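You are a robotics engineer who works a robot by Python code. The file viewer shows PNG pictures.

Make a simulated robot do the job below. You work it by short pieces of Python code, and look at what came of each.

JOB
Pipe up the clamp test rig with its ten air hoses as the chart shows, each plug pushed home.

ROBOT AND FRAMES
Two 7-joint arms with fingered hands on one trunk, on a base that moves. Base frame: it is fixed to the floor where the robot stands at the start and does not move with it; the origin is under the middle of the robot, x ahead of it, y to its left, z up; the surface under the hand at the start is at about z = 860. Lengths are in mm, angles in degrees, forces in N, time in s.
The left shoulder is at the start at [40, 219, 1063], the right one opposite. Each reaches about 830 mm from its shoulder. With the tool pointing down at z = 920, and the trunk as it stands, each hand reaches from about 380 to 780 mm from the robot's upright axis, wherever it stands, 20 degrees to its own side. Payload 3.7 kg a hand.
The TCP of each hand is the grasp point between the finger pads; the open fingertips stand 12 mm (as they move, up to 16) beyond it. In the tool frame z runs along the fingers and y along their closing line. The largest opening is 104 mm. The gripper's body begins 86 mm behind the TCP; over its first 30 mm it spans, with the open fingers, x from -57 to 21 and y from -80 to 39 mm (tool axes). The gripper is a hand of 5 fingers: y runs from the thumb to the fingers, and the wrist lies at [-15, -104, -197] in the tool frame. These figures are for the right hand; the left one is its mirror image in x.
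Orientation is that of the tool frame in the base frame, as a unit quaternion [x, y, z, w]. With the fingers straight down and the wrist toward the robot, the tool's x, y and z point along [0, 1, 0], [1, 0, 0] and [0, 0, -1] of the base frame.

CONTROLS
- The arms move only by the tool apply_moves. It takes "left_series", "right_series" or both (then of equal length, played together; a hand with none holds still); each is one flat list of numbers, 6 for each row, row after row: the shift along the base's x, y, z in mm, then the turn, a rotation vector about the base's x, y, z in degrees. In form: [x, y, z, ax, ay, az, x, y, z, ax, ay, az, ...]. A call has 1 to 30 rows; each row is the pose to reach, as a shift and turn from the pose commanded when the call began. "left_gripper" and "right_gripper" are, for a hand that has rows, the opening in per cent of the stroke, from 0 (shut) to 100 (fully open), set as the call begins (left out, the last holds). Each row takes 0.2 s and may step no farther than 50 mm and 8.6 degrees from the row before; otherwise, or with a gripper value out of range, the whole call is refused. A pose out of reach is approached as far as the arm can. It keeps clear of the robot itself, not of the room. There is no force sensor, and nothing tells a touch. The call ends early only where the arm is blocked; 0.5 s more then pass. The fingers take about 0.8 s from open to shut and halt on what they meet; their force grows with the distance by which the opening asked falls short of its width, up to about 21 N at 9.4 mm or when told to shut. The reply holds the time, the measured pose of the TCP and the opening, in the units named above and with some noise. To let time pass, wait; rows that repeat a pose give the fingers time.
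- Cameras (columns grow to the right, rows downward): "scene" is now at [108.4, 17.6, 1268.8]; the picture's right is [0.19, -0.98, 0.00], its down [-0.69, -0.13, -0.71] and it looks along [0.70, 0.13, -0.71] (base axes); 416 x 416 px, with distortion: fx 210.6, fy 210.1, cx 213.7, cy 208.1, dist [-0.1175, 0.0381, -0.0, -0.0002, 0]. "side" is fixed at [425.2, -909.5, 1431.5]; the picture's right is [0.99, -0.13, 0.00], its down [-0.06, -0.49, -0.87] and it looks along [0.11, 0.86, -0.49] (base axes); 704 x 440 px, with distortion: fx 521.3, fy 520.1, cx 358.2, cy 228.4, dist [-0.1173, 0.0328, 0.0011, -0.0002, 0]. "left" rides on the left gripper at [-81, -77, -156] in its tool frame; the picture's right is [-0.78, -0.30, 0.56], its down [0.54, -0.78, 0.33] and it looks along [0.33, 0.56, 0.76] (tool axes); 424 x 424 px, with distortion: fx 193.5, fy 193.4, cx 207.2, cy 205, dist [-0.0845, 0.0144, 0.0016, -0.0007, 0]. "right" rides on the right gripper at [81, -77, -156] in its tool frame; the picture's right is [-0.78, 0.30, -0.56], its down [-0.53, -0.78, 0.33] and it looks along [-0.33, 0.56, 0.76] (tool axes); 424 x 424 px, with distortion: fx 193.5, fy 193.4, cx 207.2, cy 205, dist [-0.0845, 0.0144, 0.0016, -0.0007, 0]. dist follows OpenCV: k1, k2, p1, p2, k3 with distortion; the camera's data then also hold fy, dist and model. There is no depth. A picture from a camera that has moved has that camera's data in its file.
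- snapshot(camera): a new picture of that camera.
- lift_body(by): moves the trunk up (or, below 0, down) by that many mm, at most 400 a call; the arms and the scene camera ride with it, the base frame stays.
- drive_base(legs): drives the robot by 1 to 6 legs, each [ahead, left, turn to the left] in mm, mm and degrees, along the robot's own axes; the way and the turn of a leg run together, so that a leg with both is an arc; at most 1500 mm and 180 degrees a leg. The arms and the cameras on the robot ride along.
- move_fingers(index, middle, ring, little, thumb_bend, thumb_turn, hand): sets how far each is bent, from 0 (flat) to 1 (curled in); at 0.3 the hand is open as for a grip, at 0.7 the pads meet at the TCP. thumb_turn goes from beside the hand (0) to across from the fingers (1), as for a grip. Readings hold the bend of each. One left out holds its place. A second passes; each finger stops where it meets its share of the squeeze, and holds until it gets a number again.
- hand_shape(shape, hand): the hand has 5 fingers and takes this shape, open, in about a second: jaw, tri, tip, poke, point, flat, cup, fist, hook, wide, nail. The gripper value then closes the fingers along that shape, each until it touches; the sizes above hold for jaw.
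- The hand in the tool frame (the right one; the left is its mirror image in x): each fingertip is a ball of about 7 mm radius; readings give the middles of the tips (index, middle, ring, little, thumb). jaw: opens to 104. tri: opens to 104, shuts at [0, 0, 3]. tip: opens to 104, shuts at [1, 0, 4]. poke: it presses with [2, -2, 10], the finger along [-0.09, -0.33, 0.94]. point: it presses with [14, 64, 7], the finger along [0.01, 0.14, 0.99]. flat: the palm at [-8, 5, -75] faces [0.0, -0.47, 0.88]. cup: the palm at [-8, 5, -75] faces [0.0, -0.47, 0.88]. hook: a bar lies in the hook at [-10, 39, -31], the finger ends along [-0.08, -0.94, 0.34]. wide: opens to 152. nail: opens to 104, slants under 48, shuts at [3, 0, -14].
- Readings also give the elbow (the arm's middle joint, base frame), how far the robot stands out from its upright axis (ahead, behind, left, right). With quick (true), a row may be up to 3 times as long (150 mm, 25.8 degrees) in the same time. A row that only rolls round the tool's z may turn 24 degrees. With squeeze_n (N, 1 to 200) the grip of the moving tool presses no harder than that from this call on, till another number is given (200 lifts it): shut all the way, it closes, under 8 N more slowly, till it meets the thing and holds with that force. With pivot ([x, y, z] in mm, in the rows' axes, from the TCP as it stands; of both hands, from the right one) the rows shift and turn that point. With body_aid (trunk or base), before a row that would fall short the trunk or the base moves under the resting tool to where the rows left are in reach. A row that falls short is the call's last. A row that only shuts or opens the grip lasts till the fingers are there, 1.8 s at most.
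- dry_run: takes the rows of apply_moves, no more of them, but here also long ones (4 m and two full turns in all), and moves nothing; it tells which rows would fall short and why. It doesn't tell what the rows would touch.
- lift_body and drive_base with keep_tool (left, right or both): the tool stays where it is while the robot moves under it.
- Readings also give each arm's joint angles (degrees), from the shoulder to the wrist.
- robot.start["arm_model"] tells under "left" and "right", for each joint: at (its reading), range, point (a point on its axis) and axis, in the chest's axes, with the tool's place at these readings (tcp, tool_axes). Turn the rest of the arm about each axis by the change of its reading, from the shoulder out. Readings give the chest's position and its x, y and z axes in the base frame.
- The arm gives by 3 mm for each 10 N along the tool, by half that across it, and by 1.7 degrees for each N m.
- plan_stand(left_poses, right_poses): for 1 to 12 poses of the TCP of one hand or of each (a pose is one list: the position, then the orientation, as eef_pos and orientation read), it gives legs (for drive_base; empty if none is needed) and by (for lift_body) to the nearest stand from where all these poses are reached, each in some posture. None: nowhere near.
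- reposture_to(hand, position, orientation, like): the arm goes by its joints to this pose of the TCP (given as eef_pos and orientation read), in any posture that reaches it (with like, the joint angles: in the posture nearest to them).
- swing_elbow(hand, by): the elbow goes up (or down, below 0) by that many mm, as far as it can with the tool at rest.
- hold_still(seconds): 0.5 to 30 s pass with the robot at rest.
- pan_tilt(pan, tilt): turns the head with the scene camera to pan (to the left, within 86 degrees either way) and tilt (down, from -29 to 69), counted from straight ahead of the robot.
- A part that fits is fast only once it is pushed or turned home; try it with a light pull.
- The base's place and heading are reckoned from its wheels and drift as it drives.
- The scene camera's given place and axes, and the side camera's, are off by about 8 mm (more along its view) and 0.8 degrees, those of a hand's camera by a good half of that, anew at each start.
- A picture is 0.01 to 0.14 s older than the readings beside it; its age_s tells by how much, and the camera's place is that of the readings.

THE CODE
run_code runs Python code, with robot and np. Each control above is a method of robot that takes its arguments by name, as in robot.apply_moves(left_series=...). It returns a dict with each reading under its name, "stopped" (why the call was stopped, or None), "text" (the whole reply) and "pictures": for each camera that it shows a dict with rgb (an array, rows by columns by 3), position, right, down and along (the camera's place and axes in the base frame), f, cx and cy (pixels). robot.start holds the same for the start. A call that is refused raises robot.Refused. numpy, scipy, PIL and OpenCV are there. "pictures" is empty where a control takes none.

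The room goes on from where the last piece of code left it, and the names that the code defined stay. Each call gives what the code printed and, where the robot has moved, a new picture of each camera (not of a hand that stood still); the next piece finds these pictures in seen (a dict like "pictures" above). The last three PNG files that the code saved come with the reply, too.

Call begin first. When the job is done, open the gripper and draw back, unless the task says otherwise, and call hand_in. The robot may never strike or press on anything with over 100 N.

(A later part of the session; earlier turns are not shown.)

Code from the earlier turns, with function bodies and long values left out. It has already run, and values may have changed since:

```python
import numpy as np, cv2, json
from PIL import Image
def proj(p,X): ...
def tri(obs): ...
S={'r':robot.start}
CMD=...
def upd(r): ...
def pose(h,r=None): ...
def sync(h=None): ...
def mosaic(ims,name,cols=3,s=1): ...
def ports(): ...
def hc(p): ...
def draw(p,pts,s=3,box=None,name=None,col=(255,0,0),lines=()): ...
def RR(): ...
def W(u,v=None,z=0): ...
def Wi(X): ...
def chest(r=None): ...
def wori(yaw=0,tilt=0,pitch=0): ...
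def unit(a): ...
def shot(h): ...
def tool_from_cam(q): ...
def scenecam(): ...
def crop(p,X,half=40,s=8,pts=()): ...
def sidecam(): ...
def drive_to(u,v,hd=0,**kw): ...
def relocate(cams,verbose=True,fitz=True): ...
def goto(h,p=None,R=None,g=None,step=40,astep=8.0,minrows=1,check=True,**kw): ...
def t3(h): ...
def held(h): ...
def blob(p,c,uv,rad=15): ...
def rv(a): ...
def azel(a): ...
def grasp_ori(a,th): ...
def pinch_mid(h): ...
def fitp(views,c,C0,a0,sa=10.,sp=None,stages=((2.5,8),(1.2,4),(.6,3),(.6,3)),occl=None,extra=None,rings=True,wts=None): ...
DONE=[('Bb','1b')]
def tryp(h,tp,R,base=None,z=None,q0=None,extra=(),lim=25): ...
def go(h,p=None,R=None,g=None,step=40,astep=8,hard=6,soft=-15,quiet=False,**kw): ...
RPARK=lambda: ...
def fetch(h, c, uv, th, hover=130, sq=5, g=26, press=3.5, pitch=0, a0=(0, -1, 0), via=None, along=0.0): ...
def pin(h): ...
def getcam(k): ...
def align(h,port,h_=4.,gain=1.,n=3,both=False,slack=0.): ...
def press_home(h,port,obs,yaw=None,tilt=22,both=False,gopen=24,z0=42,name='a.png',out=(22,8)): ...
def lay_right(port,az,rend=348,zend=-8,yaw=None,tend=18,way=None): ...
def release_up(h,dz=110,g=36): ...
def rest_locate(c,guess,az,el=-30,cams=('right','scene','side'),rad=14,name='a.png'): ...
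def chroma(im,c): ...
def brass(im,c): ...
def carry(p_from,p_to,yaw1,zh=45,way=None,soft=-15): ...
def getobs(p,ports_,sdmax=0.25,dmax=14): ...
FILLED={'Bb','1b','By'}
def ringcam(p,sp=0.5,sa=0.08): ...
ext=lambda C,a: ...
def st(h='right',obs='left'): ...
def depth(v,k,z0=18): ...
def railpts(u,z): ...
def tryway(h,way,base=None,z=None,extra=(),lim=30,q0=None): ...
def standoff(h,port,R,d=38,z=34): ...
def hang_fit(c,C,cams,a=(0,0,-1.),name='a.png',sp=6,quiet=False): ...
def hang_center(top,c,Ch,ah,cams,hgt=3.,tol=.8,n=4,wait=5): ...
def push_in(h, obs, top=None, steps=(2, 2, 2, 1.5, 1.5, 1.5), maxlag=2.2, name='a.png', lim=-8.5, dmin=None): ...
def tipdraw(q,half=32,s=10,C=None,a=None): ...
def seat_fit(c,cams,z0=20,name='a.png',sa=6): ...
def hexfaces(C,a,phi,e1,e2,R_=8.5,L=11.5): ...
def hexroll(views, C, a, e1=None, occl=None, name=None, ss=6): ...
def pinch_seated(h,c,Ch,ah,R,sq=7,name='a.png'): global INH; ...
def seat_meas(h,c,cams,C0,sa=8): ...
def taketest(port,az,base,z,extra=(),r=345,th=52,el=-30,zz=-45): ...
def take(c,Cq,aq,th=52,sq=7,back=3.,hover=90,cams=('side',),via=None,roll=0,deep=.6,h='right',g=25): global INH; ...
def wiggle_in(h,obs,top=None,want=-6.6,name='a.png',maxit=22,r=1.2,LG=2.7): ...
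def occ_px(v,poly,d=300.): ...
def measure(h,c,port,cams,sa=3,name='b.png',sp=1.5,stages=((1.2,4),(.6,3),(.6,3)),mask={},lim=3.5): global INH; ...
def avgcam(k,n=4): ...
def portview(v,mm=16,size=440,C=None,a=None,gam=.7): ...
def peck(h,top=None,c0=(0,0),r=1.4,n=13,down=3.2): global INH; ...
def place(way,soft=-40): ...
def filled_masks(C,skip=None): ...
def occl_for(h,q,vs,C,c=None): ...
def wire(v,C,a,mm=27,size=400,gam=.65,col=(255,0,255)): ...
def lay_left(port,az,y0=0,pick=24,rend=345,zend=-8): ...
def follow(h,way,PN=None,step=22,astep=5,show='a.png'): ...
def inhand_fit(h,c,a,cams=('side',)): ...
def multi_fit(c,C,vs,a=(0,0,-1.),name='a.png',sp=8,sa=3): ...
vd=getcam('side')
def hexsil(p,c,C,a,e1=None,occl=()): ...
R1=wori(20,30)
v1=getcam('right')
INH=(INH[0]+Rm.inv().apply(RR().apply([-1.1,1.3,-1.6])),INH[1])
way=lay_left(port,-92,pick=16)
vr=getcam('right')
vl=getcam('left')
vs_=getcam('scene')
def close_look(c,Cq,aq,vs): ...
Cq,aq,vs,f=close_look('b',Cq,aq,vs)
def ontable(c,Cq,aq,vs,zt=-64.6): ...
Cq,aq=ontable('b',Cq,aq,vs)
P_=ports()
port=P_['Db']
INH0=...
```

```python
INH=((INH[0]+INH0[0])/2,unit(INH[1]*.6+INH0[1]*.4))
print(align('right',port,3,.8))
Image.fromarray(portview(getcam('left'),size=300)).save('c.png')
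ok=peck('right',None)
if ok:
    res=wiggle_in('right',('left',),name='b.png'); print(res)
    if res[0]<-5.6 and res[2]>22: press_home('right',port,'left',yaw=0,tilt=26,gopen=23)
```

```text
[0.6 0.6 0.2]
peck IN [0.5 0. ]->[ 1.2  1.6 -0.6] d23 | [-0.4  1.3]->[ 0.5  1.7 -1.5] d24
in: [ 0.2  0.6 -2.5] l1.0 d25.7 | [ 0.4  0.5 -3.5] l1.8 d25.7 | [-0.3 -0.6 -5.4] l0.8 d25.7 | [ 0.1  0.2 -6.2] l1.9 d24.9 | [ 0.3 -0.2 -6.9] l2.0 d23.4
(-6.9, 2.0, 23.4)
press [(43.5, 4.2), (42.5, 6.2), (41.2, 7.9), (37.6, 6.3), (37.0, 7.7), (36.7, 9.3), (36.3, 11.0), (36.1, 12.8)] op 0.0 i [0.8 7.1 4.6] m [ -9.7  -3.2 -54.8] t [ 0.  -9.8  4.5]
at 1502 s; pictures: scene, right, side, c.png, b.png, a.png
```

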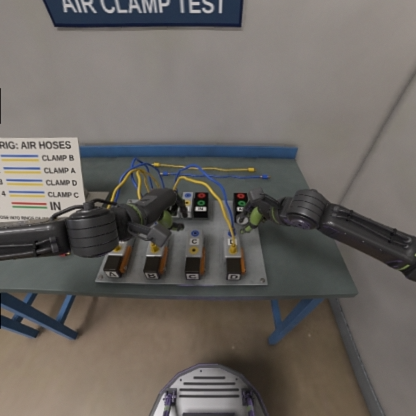

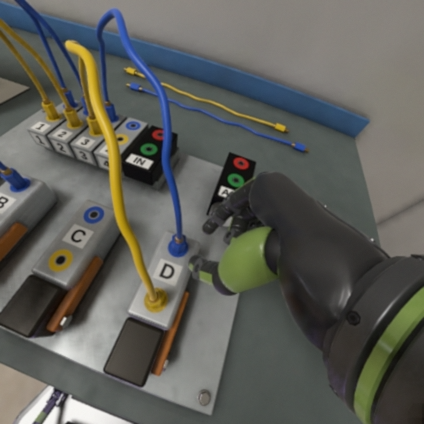

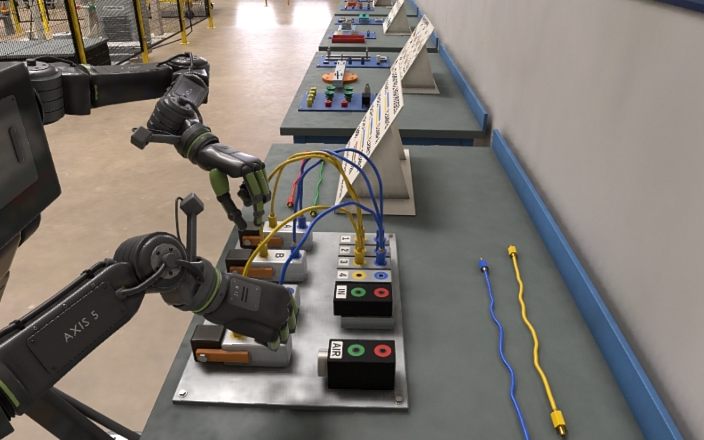

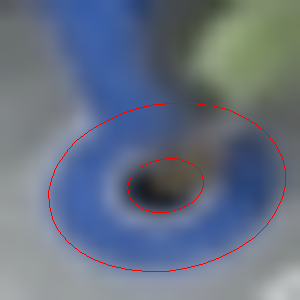

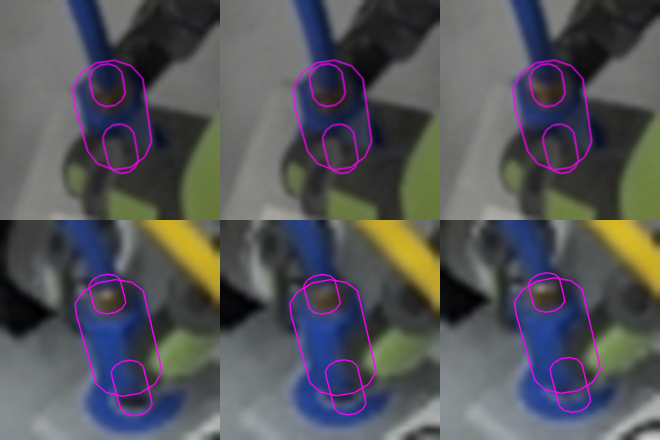

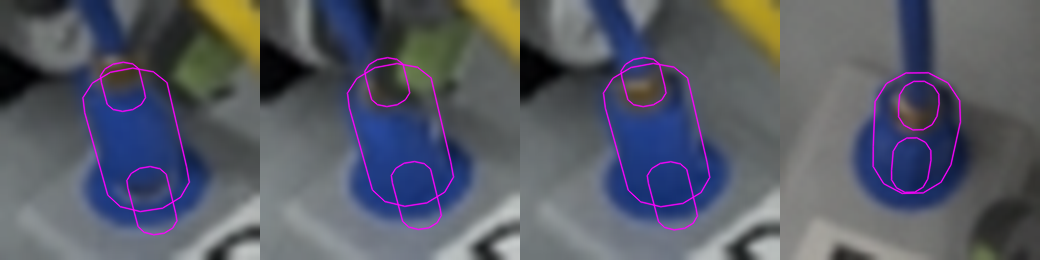

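```python
FILLED.add('Db'); DONE.append(('Db','3b'))
go('right',CMD['right'][0]+RR().apply([0,-90,50]),soft=-40); go('right',W(-200,-520,150),wori(10,15))
go('left',W(-290,-130,230),wori(-15,-15,10)); go('left',W(-330,120,290),wori(-10,-20))
P_=ports(); qR=S['r']['right_joint angles']; qL=S['r']['left_joint angles']
liftY3=[(244,-380,-57,0,14),(243,-390,0,0,-6),(240,-405,65,0,-22),(235,-410,150,10,-36),(228,-400,250,25,-48),(215,-380,330,38,-57),(200,-360,400,46,-62),(120,-300,560,50,-65),(30,-240,670,50,-65),(-200,-155,670,50,-65)]
b=(-490,-200,15); print(b); tryway('right',liftY3,b,1215,q0=qR)
for b2 in[(-620,-200,0),(-660,-220,0),(-640,-260,15)]:
    print(b2); tryway('right',[(-218,-155,670,50,-65),(-218,-155,450,50,-65),(-218,-155,450,80,-65),(-218,-155,450,20,-65)],b2,1190,q0=qR)
    for k,ex in(('Cy',[]),('Cb',[('Cy','4y')])): print(' left',k,[(y,tryp('left',P_[k]+[0,0,19],wori(y,-25),base=b2,z=1190,q0=qL,lim=25,extra=ex)) for y in(-10,10,30)])
for k,ex in(('Cy',[]),('Cb',[('Cy','4y')])):
    w=lay_right(P_[k],-10); print(k); tryway('right',[w[3],w[5],w[7]],b,1215,q0=qR,extra=ex)
for y in(35,45): print('4y',y,tryp('right',P_['4y']+[0,0,19],wori(y,38),base=b,z=1215,lim=30),'| 4b',tryp('right',P_['4b']+[0,0,19],wori(y+12,38),base=b,z=1215,lim=30,extra=[('Cy','4y')]))
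```

```text
(-490, -200, 15)
(244, -380, -57, 0, 14) table:knuck17 [61, 42, -69, 52, 67, -39, 31]
(243, -390, 0, 0, -6) clear [71, 42, -78, 61, 49, -57, 42]
(240, -405, 65, 0, -22) clear [80, 40, -82, 65, 43, -72, 39]
(235, -410, 150, 10, -36) clear [89, 42, -86, 73, 40, -79, 26]
(228, -400, 250, 25, -48) clear [98, 45, -87, 81, 40, -80, 10]
(215, -380, 330, 38, -57) clear [105, 47, -85, 88, 42, -78, -3]
(200, -360, 400, 46, -62) clear [111, 46, -83, 89, 46, -77, -13]
(120, -300, 560, 50, -65) clear [128, 33, -77, 79, 55, -90, -23]
(30, -240, 670, 50, -65) clear [142, 15, -75, 58, 59, -99, -29]
(-200, -155, 670, 50, -65) short7 clear [166, 3, -83, 66, 86, -111, -7]
(-620, -200, 0)
(-218, -155, 670, 50, -65) clear [154, -13, -70, 35, 69, -97, -28]
(-218, -155, 450, 50, -65) clear [134, 3, -76, 98, 65, -105, 14]
(-218, -155, 450, 80, -65) clear [124, 19, -68, 111, 67, -82, -4]
(-218, -155, 450, 20, -65) clear [148, -13, -97, 75, 82, -111, 25]
 left Cy [(-10, 'By1y:palmB13 j4=129'), (10, 'By1y:palmB18 j4=134'), (30, 'By1y:palmB17 j4=133')]
 left Cb [(-10, 'By1y:wrist-15 Bb1b:wrist11 Cy4y:thumb23 j4=117'), (10, 'Cy4y:thumb11 By1y:wrist11 Bb1b:palmB17 j4=122'), (30, 'Cy4y:wrist-2 Bb1b:palmB16 j4=122')]
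(-660, -220, 0)
(-218, -155, 670, 50, -65) short7 clear [156, -19, -90, 22, 87, -86, -33]
(-218, -155, 450, 50, -65) clear [149, 0, -98, 90, 78, -82, 17]
(-218, -155, 450, 80, -65) clear [142, 18, -92, 103, 76, -59, 0]
(-218, -155, 450, 20, -65) clear [149, -19, -107, 63, 86, -102, 20]
 left Cy [(-10, 'By1y:palmB13 j4=122'), (10, 'By1y:palmB18 j4=127'), (30, 'By1y:palmB17 j4=128')]
 left Cb [(-10, 'By1y:wrist-15 Bb1b:wrist11 Cy4y:thumb23 j4=108'), (10, 'Cy4y:thumb11 By1y:wrist11 Bb1b:palmB17 j4=115'), (30, 'Cy4y:wrist-2 Bb1b:palmB16 j4=116')]
(-640, -260, 15)
(-218, -155, 670, 50, -65) clear [154, -17, -80, 23, 65, -98, -30]
(-218, -155, 450, 50, -65) clear [135, 5, -83, 94, 64, -110, 16]
(-218, -155, 450, 80, -65) clear [128, 21, -74, 109, 65, -88, 2]
(-218, -155, 450, 20, -65) clear [150, -14, -112, 68, 89, -111, 25]
 left Cy [(-10, 'By1y:palmB13 j4=114'), (10, 'By1y:palmB18 j4=121'), (30, 'By1y:palmB17 j4=123')]
 left Cb [(-10, 'By1y:wrist-15 Bb1b:wrist11 Cy4y:thumb23 j4=99'), (10, 'Cy4y:thumb11 By1y:wrist11 Bb1b:palmB17 j4=107'), (30, 'Cy4y:wrist-2 Bb1b:palmB16 j4=110')]
Cy
(38, -200, 241, 80, -22) clear [85, 45, -60, 107, 78, -77, -13]
(107, -213, 88, 80, 5) clear [72, 36, -62, 70, 96, -73, -37]
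(125, -216, -20, 80, 18) clear [68, 22, -62, 32, 104, -78, -59]
Cb
(98, -200, 241, 80, -22) clear [85, 41, -61, 92, 79, -75, -23]
(167, -213, 88, 80, 5) clear [77, 25, -62, 43, 97, -77, -52]
(185, -216, -20, 80, 18) short37 clear [75, 11, -65, 6, 108, -79, -72]
4y 35 blk:knuck20 Db3b:cam25 j4=108 | 4b clear j4=91
4y 45 blk:knuck23 Db3b:knuck24 j4=102 | 4b clear j4=83
at 1509 s; pictures: scene, right, left, side
```

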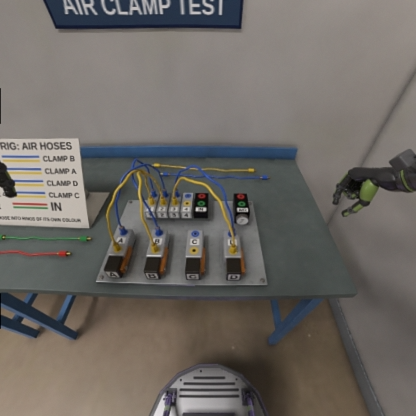

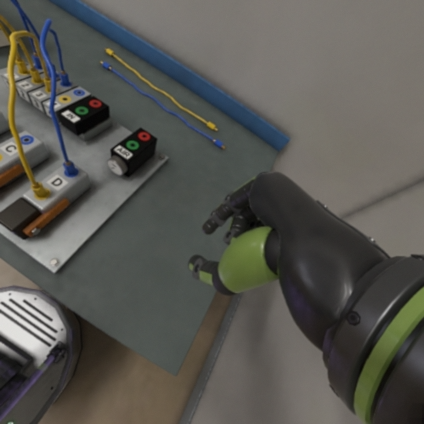

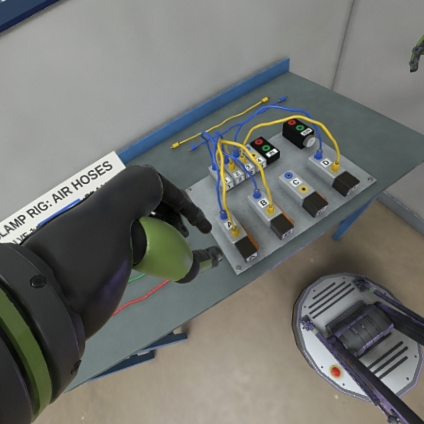

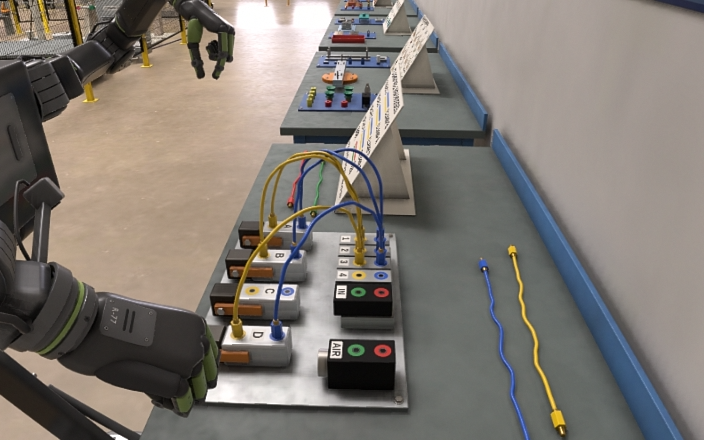

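```python
upd(robot.hand_shape(shape='nail',hand='right')); sync('right')
upd(robot.lift_body(by=1220-chest()[0][2])); sync()
drive_to(-490,-200,15)
relocate([scenecam(),hc(shot('left')),hc(shot('right')),sidecam()])
C1,a1=fetch('right','y',(244,-380),14,hover=110,press=4,g=24)
```

```text
base [-490.3 -197.    15.7]
relocate [6, 2, 6, 4] [-2.2  0.6 -0.1  0.1] 4.5
relocate [6, 2, 6, 4] [ 0. -0. -0. -0.] 4.5
plug [ 243.8 -378.7  -57. ] (np.float64(-89.9), np.float64(0.0)) [-0.5  0.8 -0. ] 0.276
down [-0.4  0.6  2.4] -2.4
op 12.6 i [  3.8  12.9 -14. ] m [ -8.2  -4.  -55.9] t [  3.2 -14.  -15.8]
op 12.5 i [  3.8  12.9 -14. ] m [ -8.   -2.5 -56.2] t [  3.4 -15.  -16.1]
at 1525 s; pictures: scene, right, left, side, a.png
```

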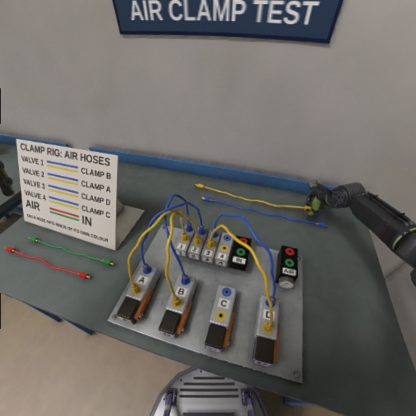

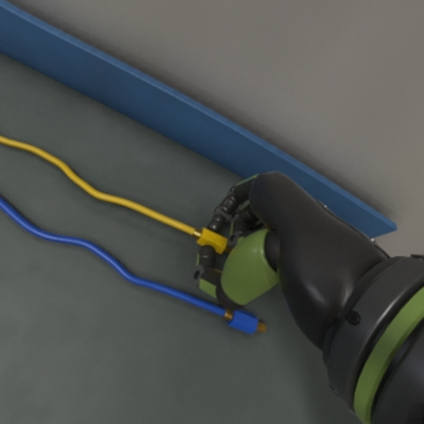

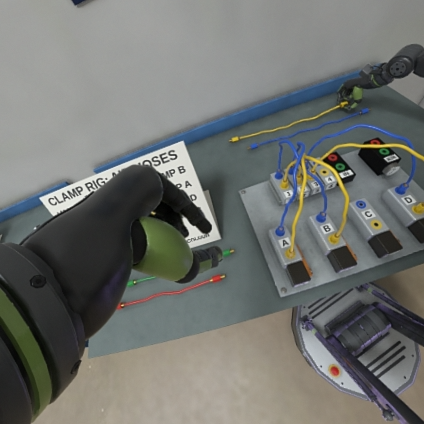

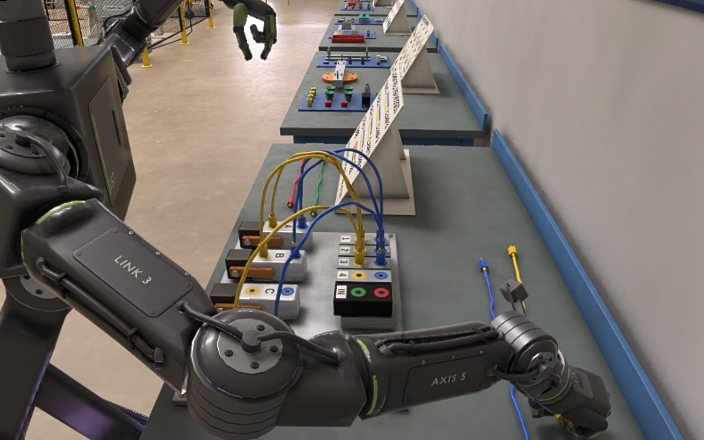

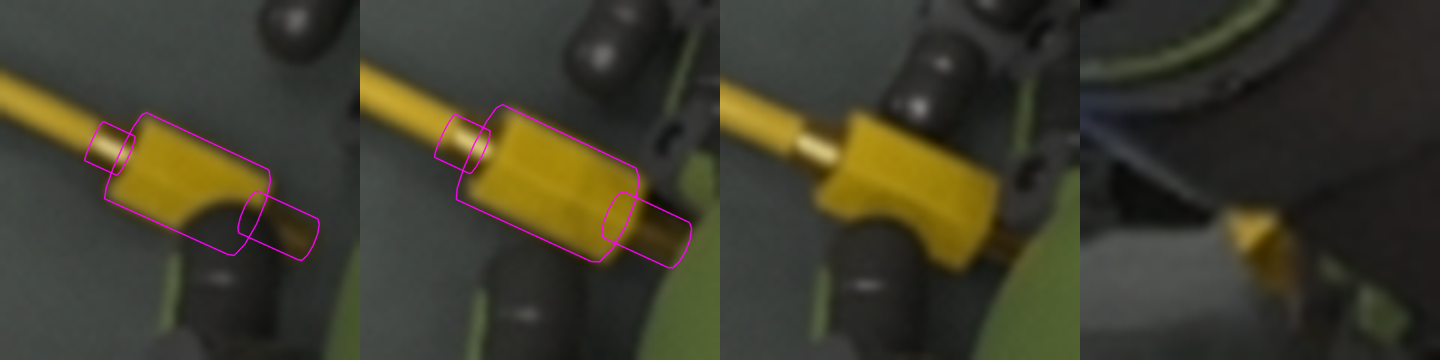

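```python
follow('right',[(244,-385,-15,0,5),(244,-392,20,0,-6),(243,-400,80,0,-22),(242,-400,160,10,-36),(240,-390,250,25,-48),(236,-375,330,38,-57),(230,-360,385,46,-62)],show='c.png',step=14,astep=4)
upd(robot.hold_still(seconds=1))
follow('right',[(222,-350,415,48,-64),(130,-300,560,50,-65),(30,-240,675,50,-65),(-170,-180,675,50,-65)],step=12,show=None)
drive_to(-610,-190,3,keep_tool='right'); print(t3('right'),Wi(pin('right')),chest()[0])
relocate([scenecam(),hc(shot('left')),sidecam()])
follow('right',[(-262,-175,660,55,-65),(-262,-175,505,60,-65)],step=9,show=None)
P_=ports(); port=P_['Cy']; COL='y'
G0=W(-264,-173,66)
R1=wori(-10,-30); go('left',W(-330,-50,200),R1,g=28); go('left',standoff('left',G0,R1,62,5),R1)
upd(robot.hold_still(seconds=14)); v1=getcam('left')
vs_=getcam('scene'); vd=getcam('side')
mosaic([crop(v,G0,30,5,[G0]) for v in (v1,vs_,vd)],'b.png',3)
```

```text
27.9 27.9 28.5 28.5 28.5 26.1 26.0 
26.5 25.6 26.3 26.3 
base [-611.5 -196.5    3.2]
op 9.4 i [  2.8  11.1 -13.2] m [ -8.   -2.2 -56.9] t [  3.1 -13.7 -15.3] [-167.7 -177.9  674.6] [ -46.8 -163.5 1214.4]
relocate [2, 2, 7] [ 0.3 -0.4 -0.   0. ] 1.3
relocate [2, 2, 7] [-0.  0.  0.  0.] 1.3
24.8 25.1 
Traceback (most recent call last):
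  File "code193", line 9, in <module>
    R1=wori(-10,-30); go('left',W(-330,-50,200),R1,g=28); go('left',standoff('left',G0,R1,62,5),R1)
                      ~~^^^^^^^^^^^^^^^^^^^^^^^^^^^^^^^^
  File "code70", line 14, in go
    r=goto(h,p,R,g=g,step=step,astep=astep,**kw)
  File "code35", line 7, in goto
    if 'every row' not in t: raise Short(t.split(h+' fingertips')[0])
                             ^^^^^^^^^^^^^^^^^^^^^^^^^^^^^^^^^^^^^^^^
Short: left hand would fall short: row 1 (row 1: joint 4 at its end (1 is at the shoulder); short by 67.0 mm and 3.0 degrees; the last pose is in reach with the trunk moved by -100.0 mm; with body_aid the robot looks for a place from which the rows are in reach)
at 1563 s; pictures: scene, right, left, side, c.png
```

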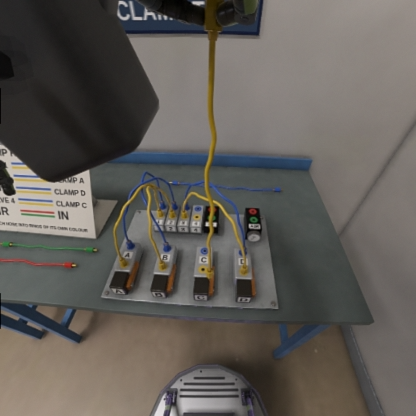

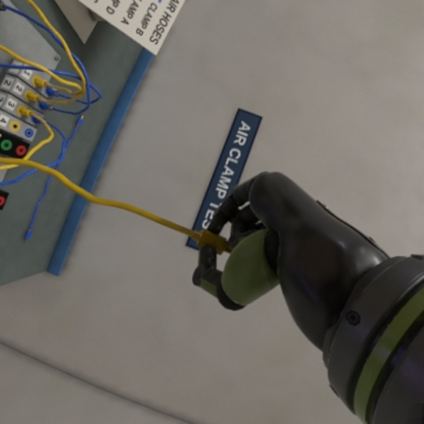

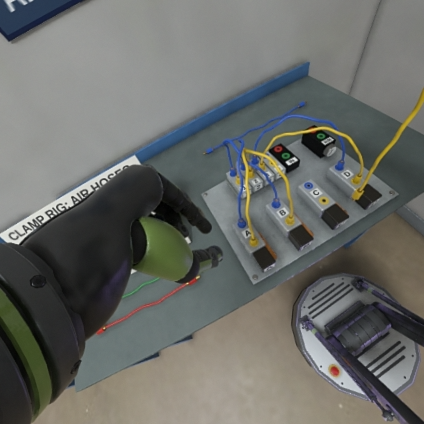

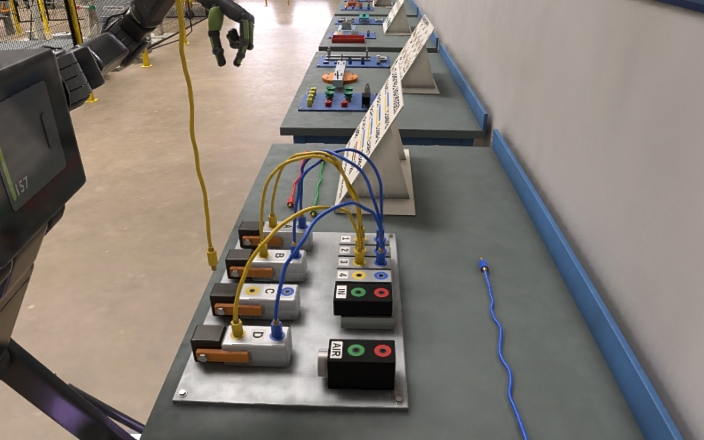

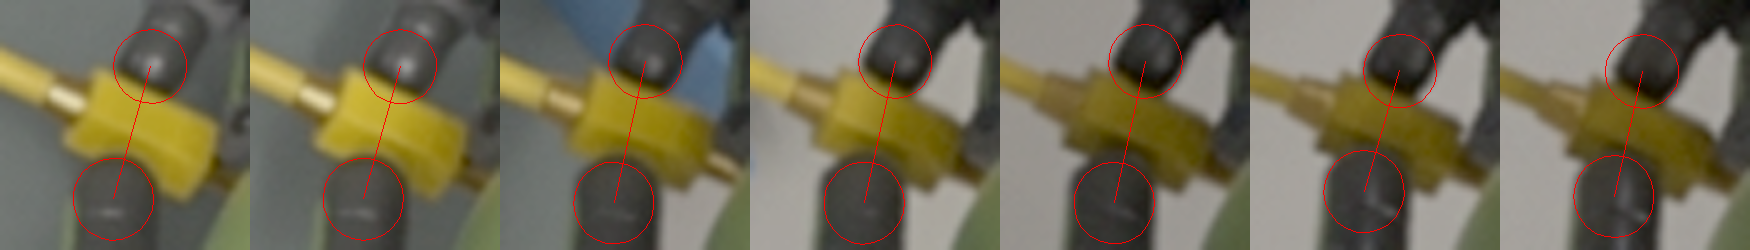

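```python
drive_to(-690,-190,3,keep_tool='right'); upd(robot.lift_body(by=-50,keep_tool='right')); sync(); print(t3('right'),Wi(pin('right')),chest()[0],Wi(pose('left')[0]))
relocate([scenecam(),hc(shot('left')),sidecam()])
P_=ports(); port=P_['Cy']; COL='y'
G0=W(-264,-173,66)
R1=wori(0,-28)
for tp in (W(-330,50,200),W(-310,-60,110),standoff('left',G0,R1,58,5)): print(tryp('left',tp,R1,q0=S['r']['left_joint angles'],lim=40))
go('left',W(-330,50,200),R1,g=28); go('left',W(-310,-60,110),R1); go('left',standoff('left',G0,R1,58,5),R1)
upd(robot.hold_still(seconds=14)); v1=getcam('left')
vs_=getcam('scene'); vd=getcam('side')
mosaic([crop(v,G0,30,5,[G0]) for v in (v1,vs_,vd)],'b.png',3)
```

```text
base [-693.2 -187.8    3.3]
op 8.7 i [  4.1  12.8 -13. ] m [ -8.   -2.2 -56.9] t [  1.8 -14.  -15.4] [-262.7 -176.9  505.6] [-124.1 -147.2 1165.9] [-371.9  150.6  257.5]
relocate [2, 1, 7] [ 0.1 -0.5  0.   0. ] 1.6
relocate [2, 1, 7] [ 0. -0.  0. -0.] 1.5
clear j4=132
clear j4=139
By1y:knuck1 j4=129
  near left By1y:knuck2
at 1585 s; pictures: scene, left, side, b.png
```

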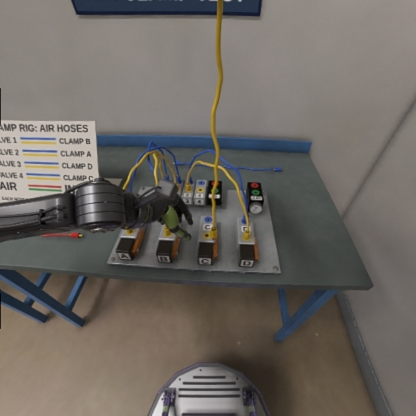

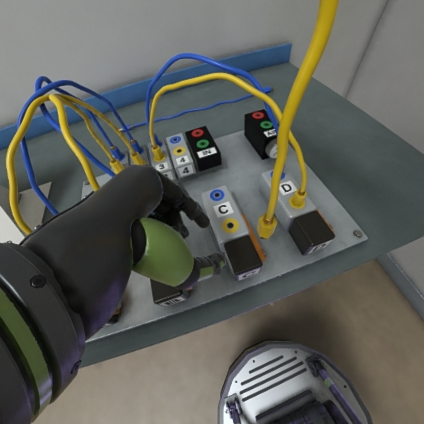

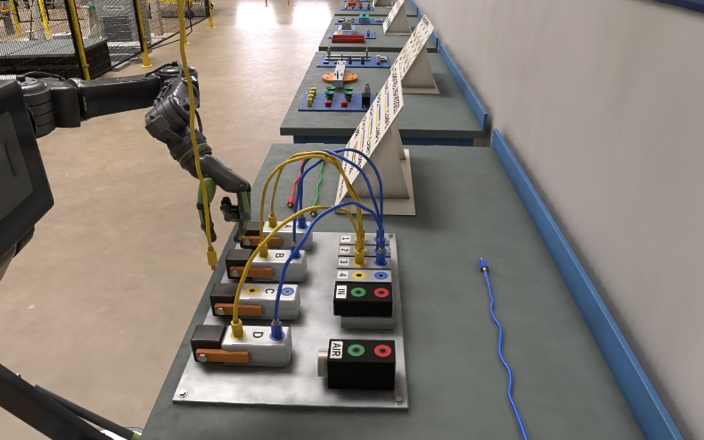

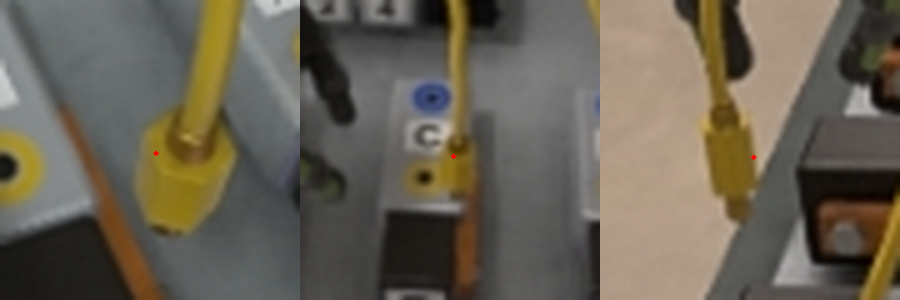

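```python
X,e=tri([(v,blob(v,'y',proj(v,G0)[0],r_)) for v,r_ in((v1,14),(vd,10))]); print(Wi(X),e)
Ch,ah=multi_fit('y',X,[v1,vd,vs_])
hexsil(v1,'y',Ch,ah); ph=hexroll([v1,vd],Ch,ah,name='b.png')
```

```text
[-270.2 -176.4   72.1] [0.6 0.6]
tip-port [-52.8 -20.1  57.5] lean [ 0.8 -1.4] 0.158 [4, 7, 2]
outline: flat at 25.0 ratio 1.86 [1.1, 1.2, 1.4, 1.7, 1.8, 1.9, 1.7, 1.5, 1.3, 1.1, 1.0, 1.0]
flat at 24.0 [(21.0, 25.9), (-21.0, 6.0)]
at 1585 s; pictures: a.png, b.png
```

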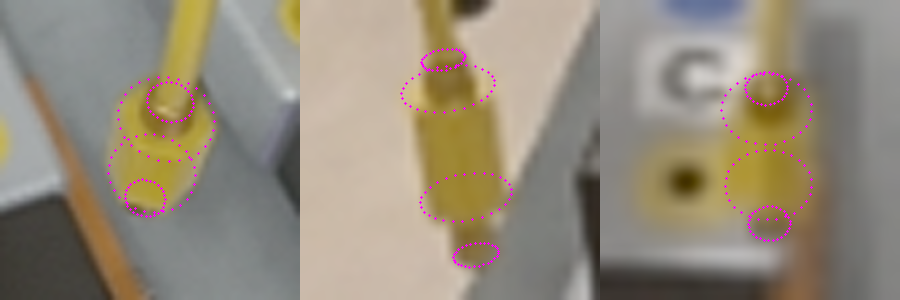

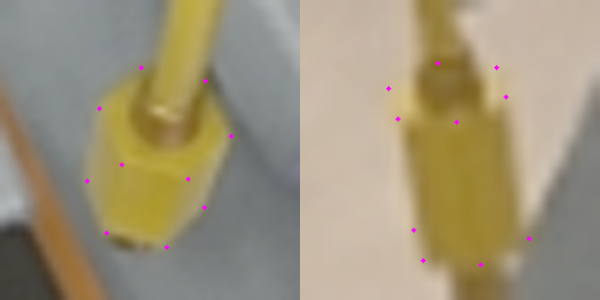

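```python
RL=wori(22,-25)
go('left',standoff('left',Ch,RL,36,8),RL,step=20); upd(robot.hold_still(seconds=.5))
v3=getcam('left'); Ch,ah=multi_fit('y',Ch,[v3,v1,getcam('side'),getcam('scene')],sp=3,name=None)
pinch_seated('left','y',Ch,ah,RL,sq=8,name='a.png')
INH[0][1]=pinch_mid('left')[1]
print(align('left',port,45,.8,both=True,n=1)); print(align('left',port,10,0,both=True)); INH0=(INH[0].copy(),INH[1].copy())
measure('left','y',port,('left','side'),sa=1.5,sp=1.,name=None,lim=2.5)
q=getcam('left'); t,R=tool_from_cam(q); C=t+R.apply(INH[0]); a=R.apply(INH[1])
mosaic([wire(v,C,a,size=330) for v in(q,getcam('scene'),getcam('side'))],'b.png',3); print(rv(C+24*a-port),q.get('fit',[0])[0])
```

```text
tip-port [-53.4 -19.4  57.8] lean [-0.7  0.3] 0.189 [2, 4, 7, 2]
resid [-0.6 -0.4  0.5]
op 8.9 i [-1.  12.   4.4] m [  7.8  -3.9 -56.6] t [  0.2 -13.3   3.1]
tips [-41.3 -14.8  83.3] [-65.4 -22.8  83.9] d 25.4
[-0.3 -0.4 -0.3]
[-0.1  0.2 -0.4]
REJECTED tip-port [ 1.9 -3.  11.2] lean [3.3 0.4] moved [ 0.4 -2.8  0.7] was tip [ 0.  -0.2 10.5] e 0.197 [5, 6]
[ 0.  -0.2 10.5] 5
at 1596 s; pictures: scene, right, left, side, a.png, b.png
```

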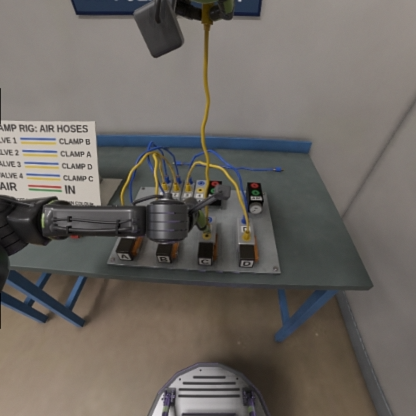

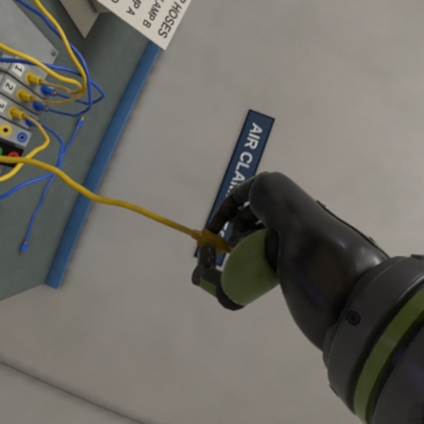

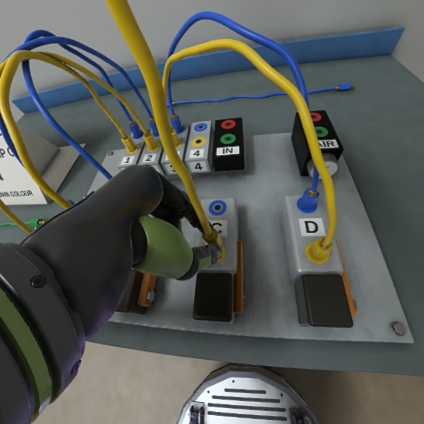

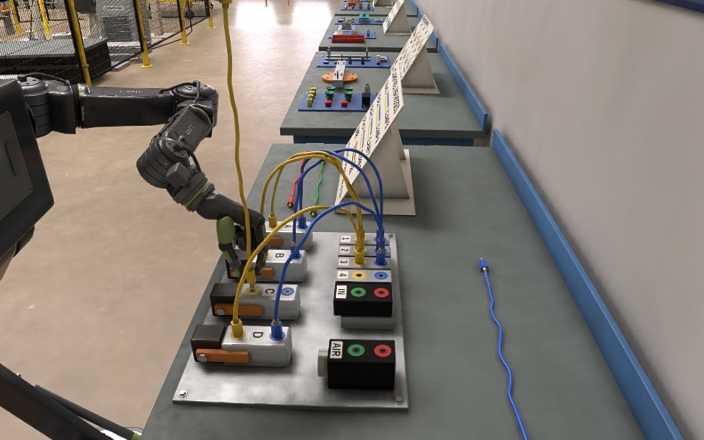

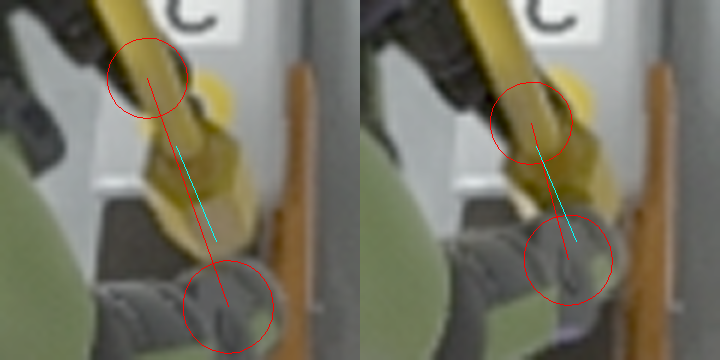

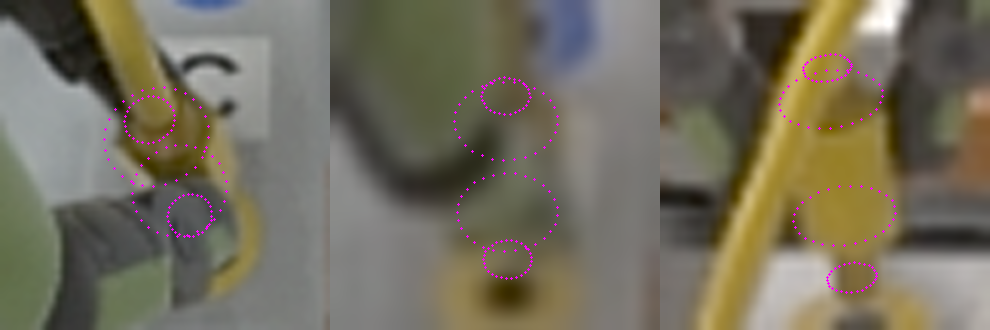

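```python
Rm=pose('left')[1]; INH=(INH[0]+Rm.inv().apply(RR().apply([0.4,-2.0,.4])),INH[1])
print(align('left',port,3,0,both=True,slack=.5))
ok=peck('left','right')
if ok:
    res=wiggle_in('left',('side',),top='right',name='b.png'); print(res)
    if res[0]<-5.6 and res[2]>21.5: press_home('left',port,'side',yaw=20,both=True,gopen=23,out=(16,14))
print(t3('right'))
```

```text
[ 0.7  0.7 -0.8]
peck IN [0.  0.4]->[-0.3  1.1 -2.5] d25
in: [ 0.4  0.5 -3.8] l0.6 d24.2 | [-0.3  0.3 -5.4] l1.0 d24.3 | [ 0.1  0.1 -5.9] l2.2 d24.3 | [ 0.2 -0.  -6. ] l2.6 d24.3 | [-0.2  0.6 -6.9] l1.8 d24.3 | [ 0.1  0.2 -7. ] l2.7 d23.4
(-7.0, 2.7, 23.4)
press [(42.9, 3.7), (41.8, 5.5), (40.5, 7.2), (40.0, 8.7), (36.3, 7.1), (35.8, 8.5), (35.3, 10.0)] op 0.0 i [-1.2  5.5  4.8] m [  9.2  -3.5 -54.9] t [ -0.5 -10.4   4. ]
op 9.0 i [  3.3  11.3 -13.5] m [ -8.   -2.2 -56.9] t [  2.1 -14.4 -14.6]
at 1619 s; pictures: scene, right, left, side, b.png, a.png
```

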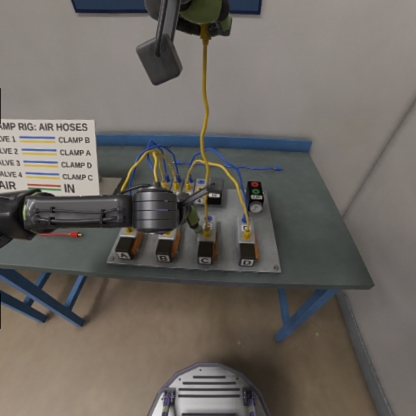

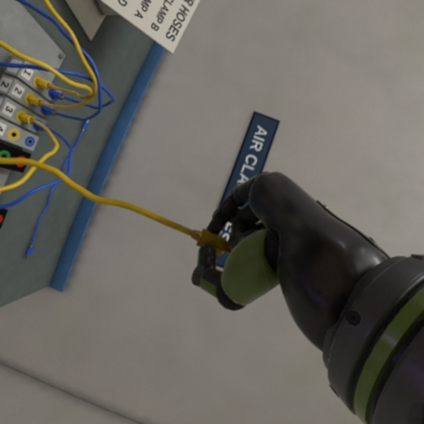

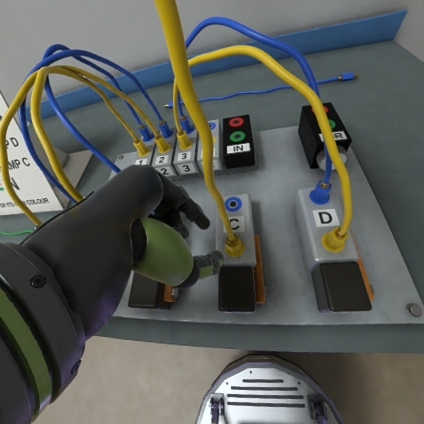

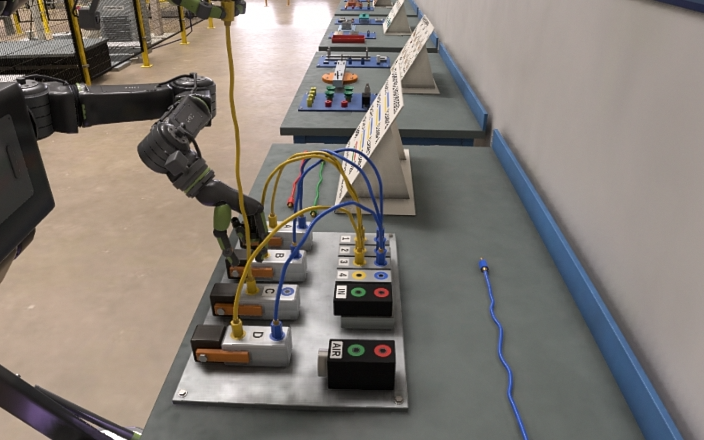

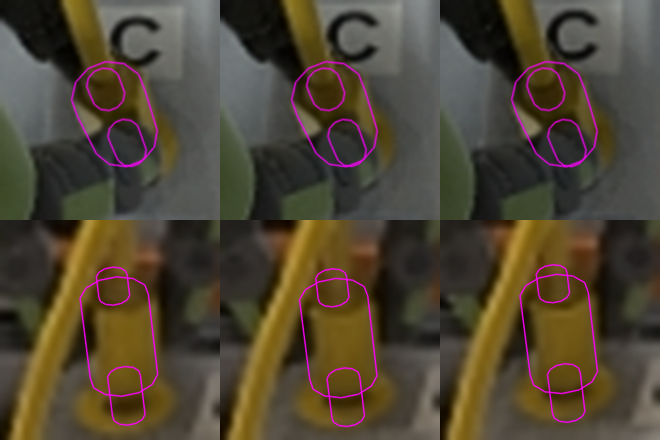

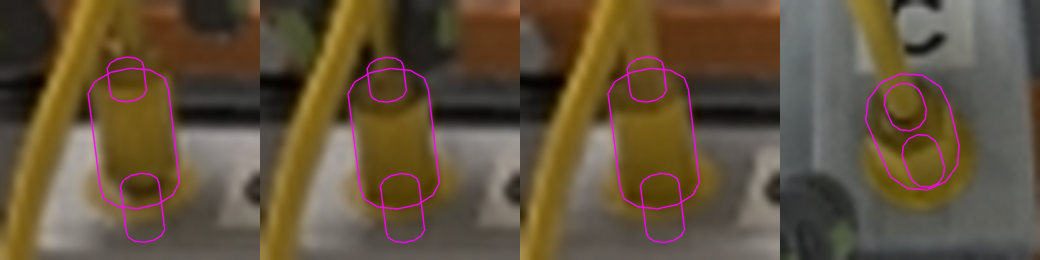

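```python
FILLED.add('Cy')
go('left',CMD['left'][0]+RR().apply([-45,15,45]),soft=-30); go('left',W(-320,-40,130),wori(5,-28)); go('left',W(-350,110,250),wori(-10,-25))
WD=[(70,422,-58),(140,383,-48),(200,328,-36),(255,255,-20),(290,180,-3),(312,105,12),(322,40,24),(322,-5,28)]
way=lay_right(port,-10,way=WD); b=(-480,-200,20)
tryway('right',way[-3:],b,1215,q0=qR)
follow('right',way[:2],show=None,step=16,astep=4)
upd(robot.lift_body(by=1215-chest()[0][2],keep_tool='right')); sync()
drive_to(*b,keep_tool='right'); print(t3('right'),Wi(pin('right')),chest()[0],Wi(pose('left')[0]))
relocate([scenecam(),hc(shot('left')),sidecam()])
follow('right',way[2:],step=16,astep=4)
```

```text
(89, -209, 93, 80, 12) clear [70, 46, -63, 78, 103, -73, -31]
(99, -211, 28, 80, 24) clear [66, 39, -64, 58, 111, -78, -42]
(99, -211, -17, 80, 28) clear [63, 34, -64, 47, 113, -79, -48]
25.6 25.6 
base [-481.  -198.8   20.1]
op 9.0 i [  3.3  11.3 -13.5] m [ -8.   -2.2 -56.9] t [  3.2 -14.2 -14.3] [ -79.6 -176.6  371.2] [  84.5 -188.8 1210.1] [-240.6  185.2  297. ]
relocate [4, 1, 6] [ 1.6  0.3 -0.  -0. ] 2.1
relocate [4, 1, 6] [ 0. -0. -0. -0.] 2.0
25.5 25.5 25.4 25.4 25.5 25.5
at 1646 s; pictures: scene, right, left, side, a.png
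```

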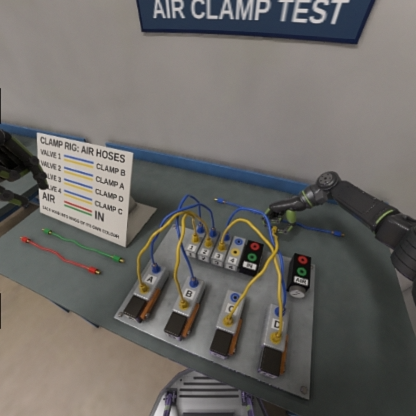

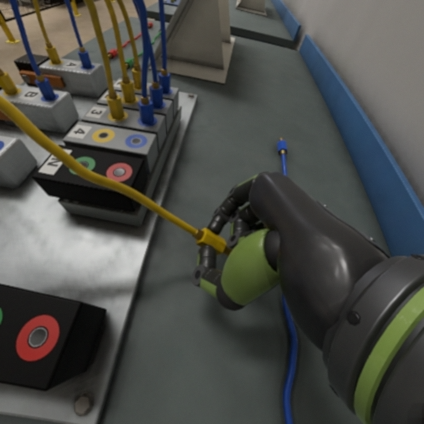

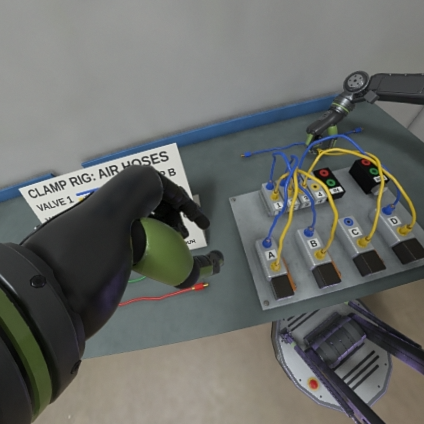

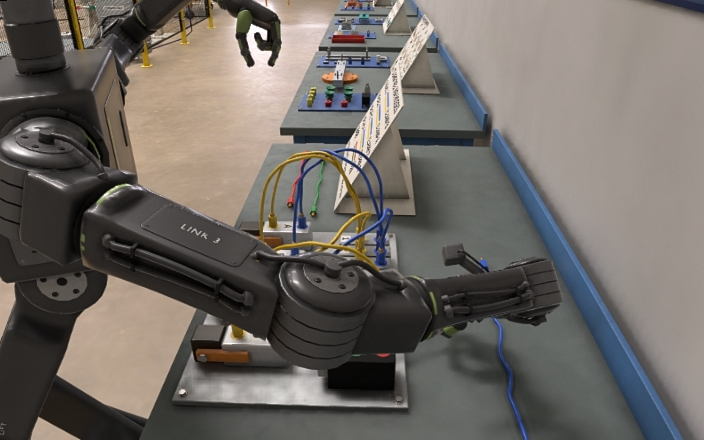

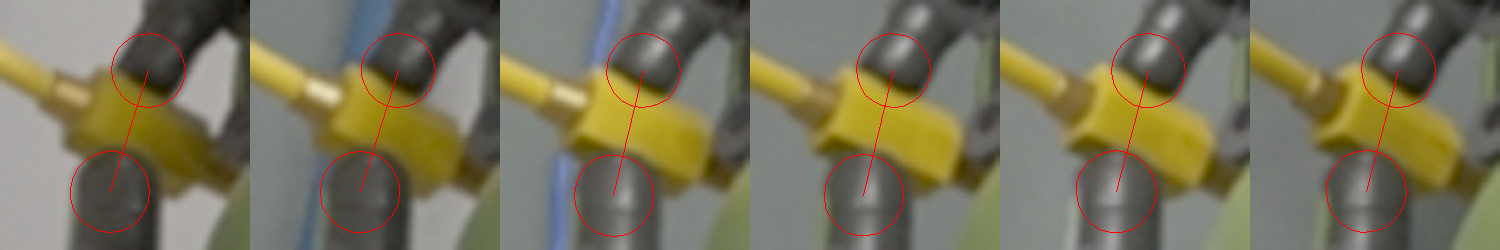

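```python
release_up('right',dz=100)
upd(robot.hand_shape(shape='tip',hand='right')); goto('right',g=25,minrows=3)
go('right',W(110,-260,75),wori(55,5))
upd(robot.hold_still(seconds=2))
```

```text
at 1659 s; pictures: scene, right, side
```

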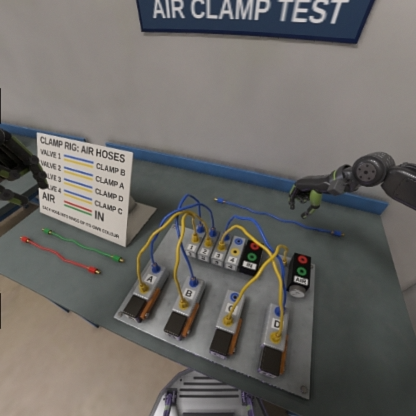

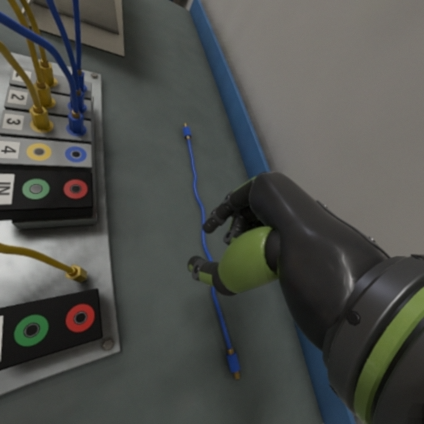

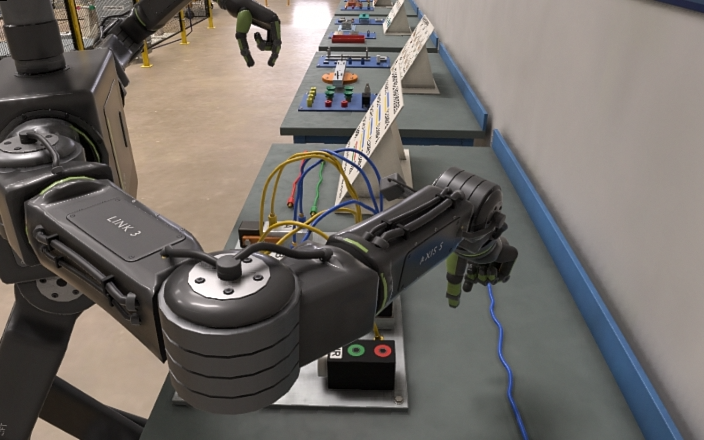

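```python
v1=getcam('right')
go('right',W(70,-235,60),wori(70,20)); v2=getcam('right'); vs_=getcam('scene')
X,e=tri([(v1,(78,273)),(vs_,(285,262))]); print(Wi(X),e)
X,e=tri([(v,blob(v,'y',proj(v,X)[0],r_)) for v,r_ in((v1,6),(v2,14))]); print(Wi(X),e)
Cq,aq,e=fitp([v1,v2],'y',X,RR().apply([.4,-.2,-.9]),sa=12); print(Wi(Cq),azel(aq),e)
mosaic([wire(v,Cq,aq,60,400) for v in (v1,v2,vs_)],'a.png',3)
Image.fromarray(draw(v2,[W(u,v,0) for u in(17,-40) for v in(-190,-283)]+[Cq-aq*s for s in(20,35,50,65)],2)).save('b.png')
```

```text
[  -2.  -262.7  -31.8] [2.7 2.7]
[  -4.6 -259.1  -24.3] [0. 0.]
[  -4.3 -258.1  -47.1] (np.float64(-30.5), np.float64(-68.6)) 0.1440675920252737
at 1660 s; pictures: scene, right, side, a.png, b.png
```

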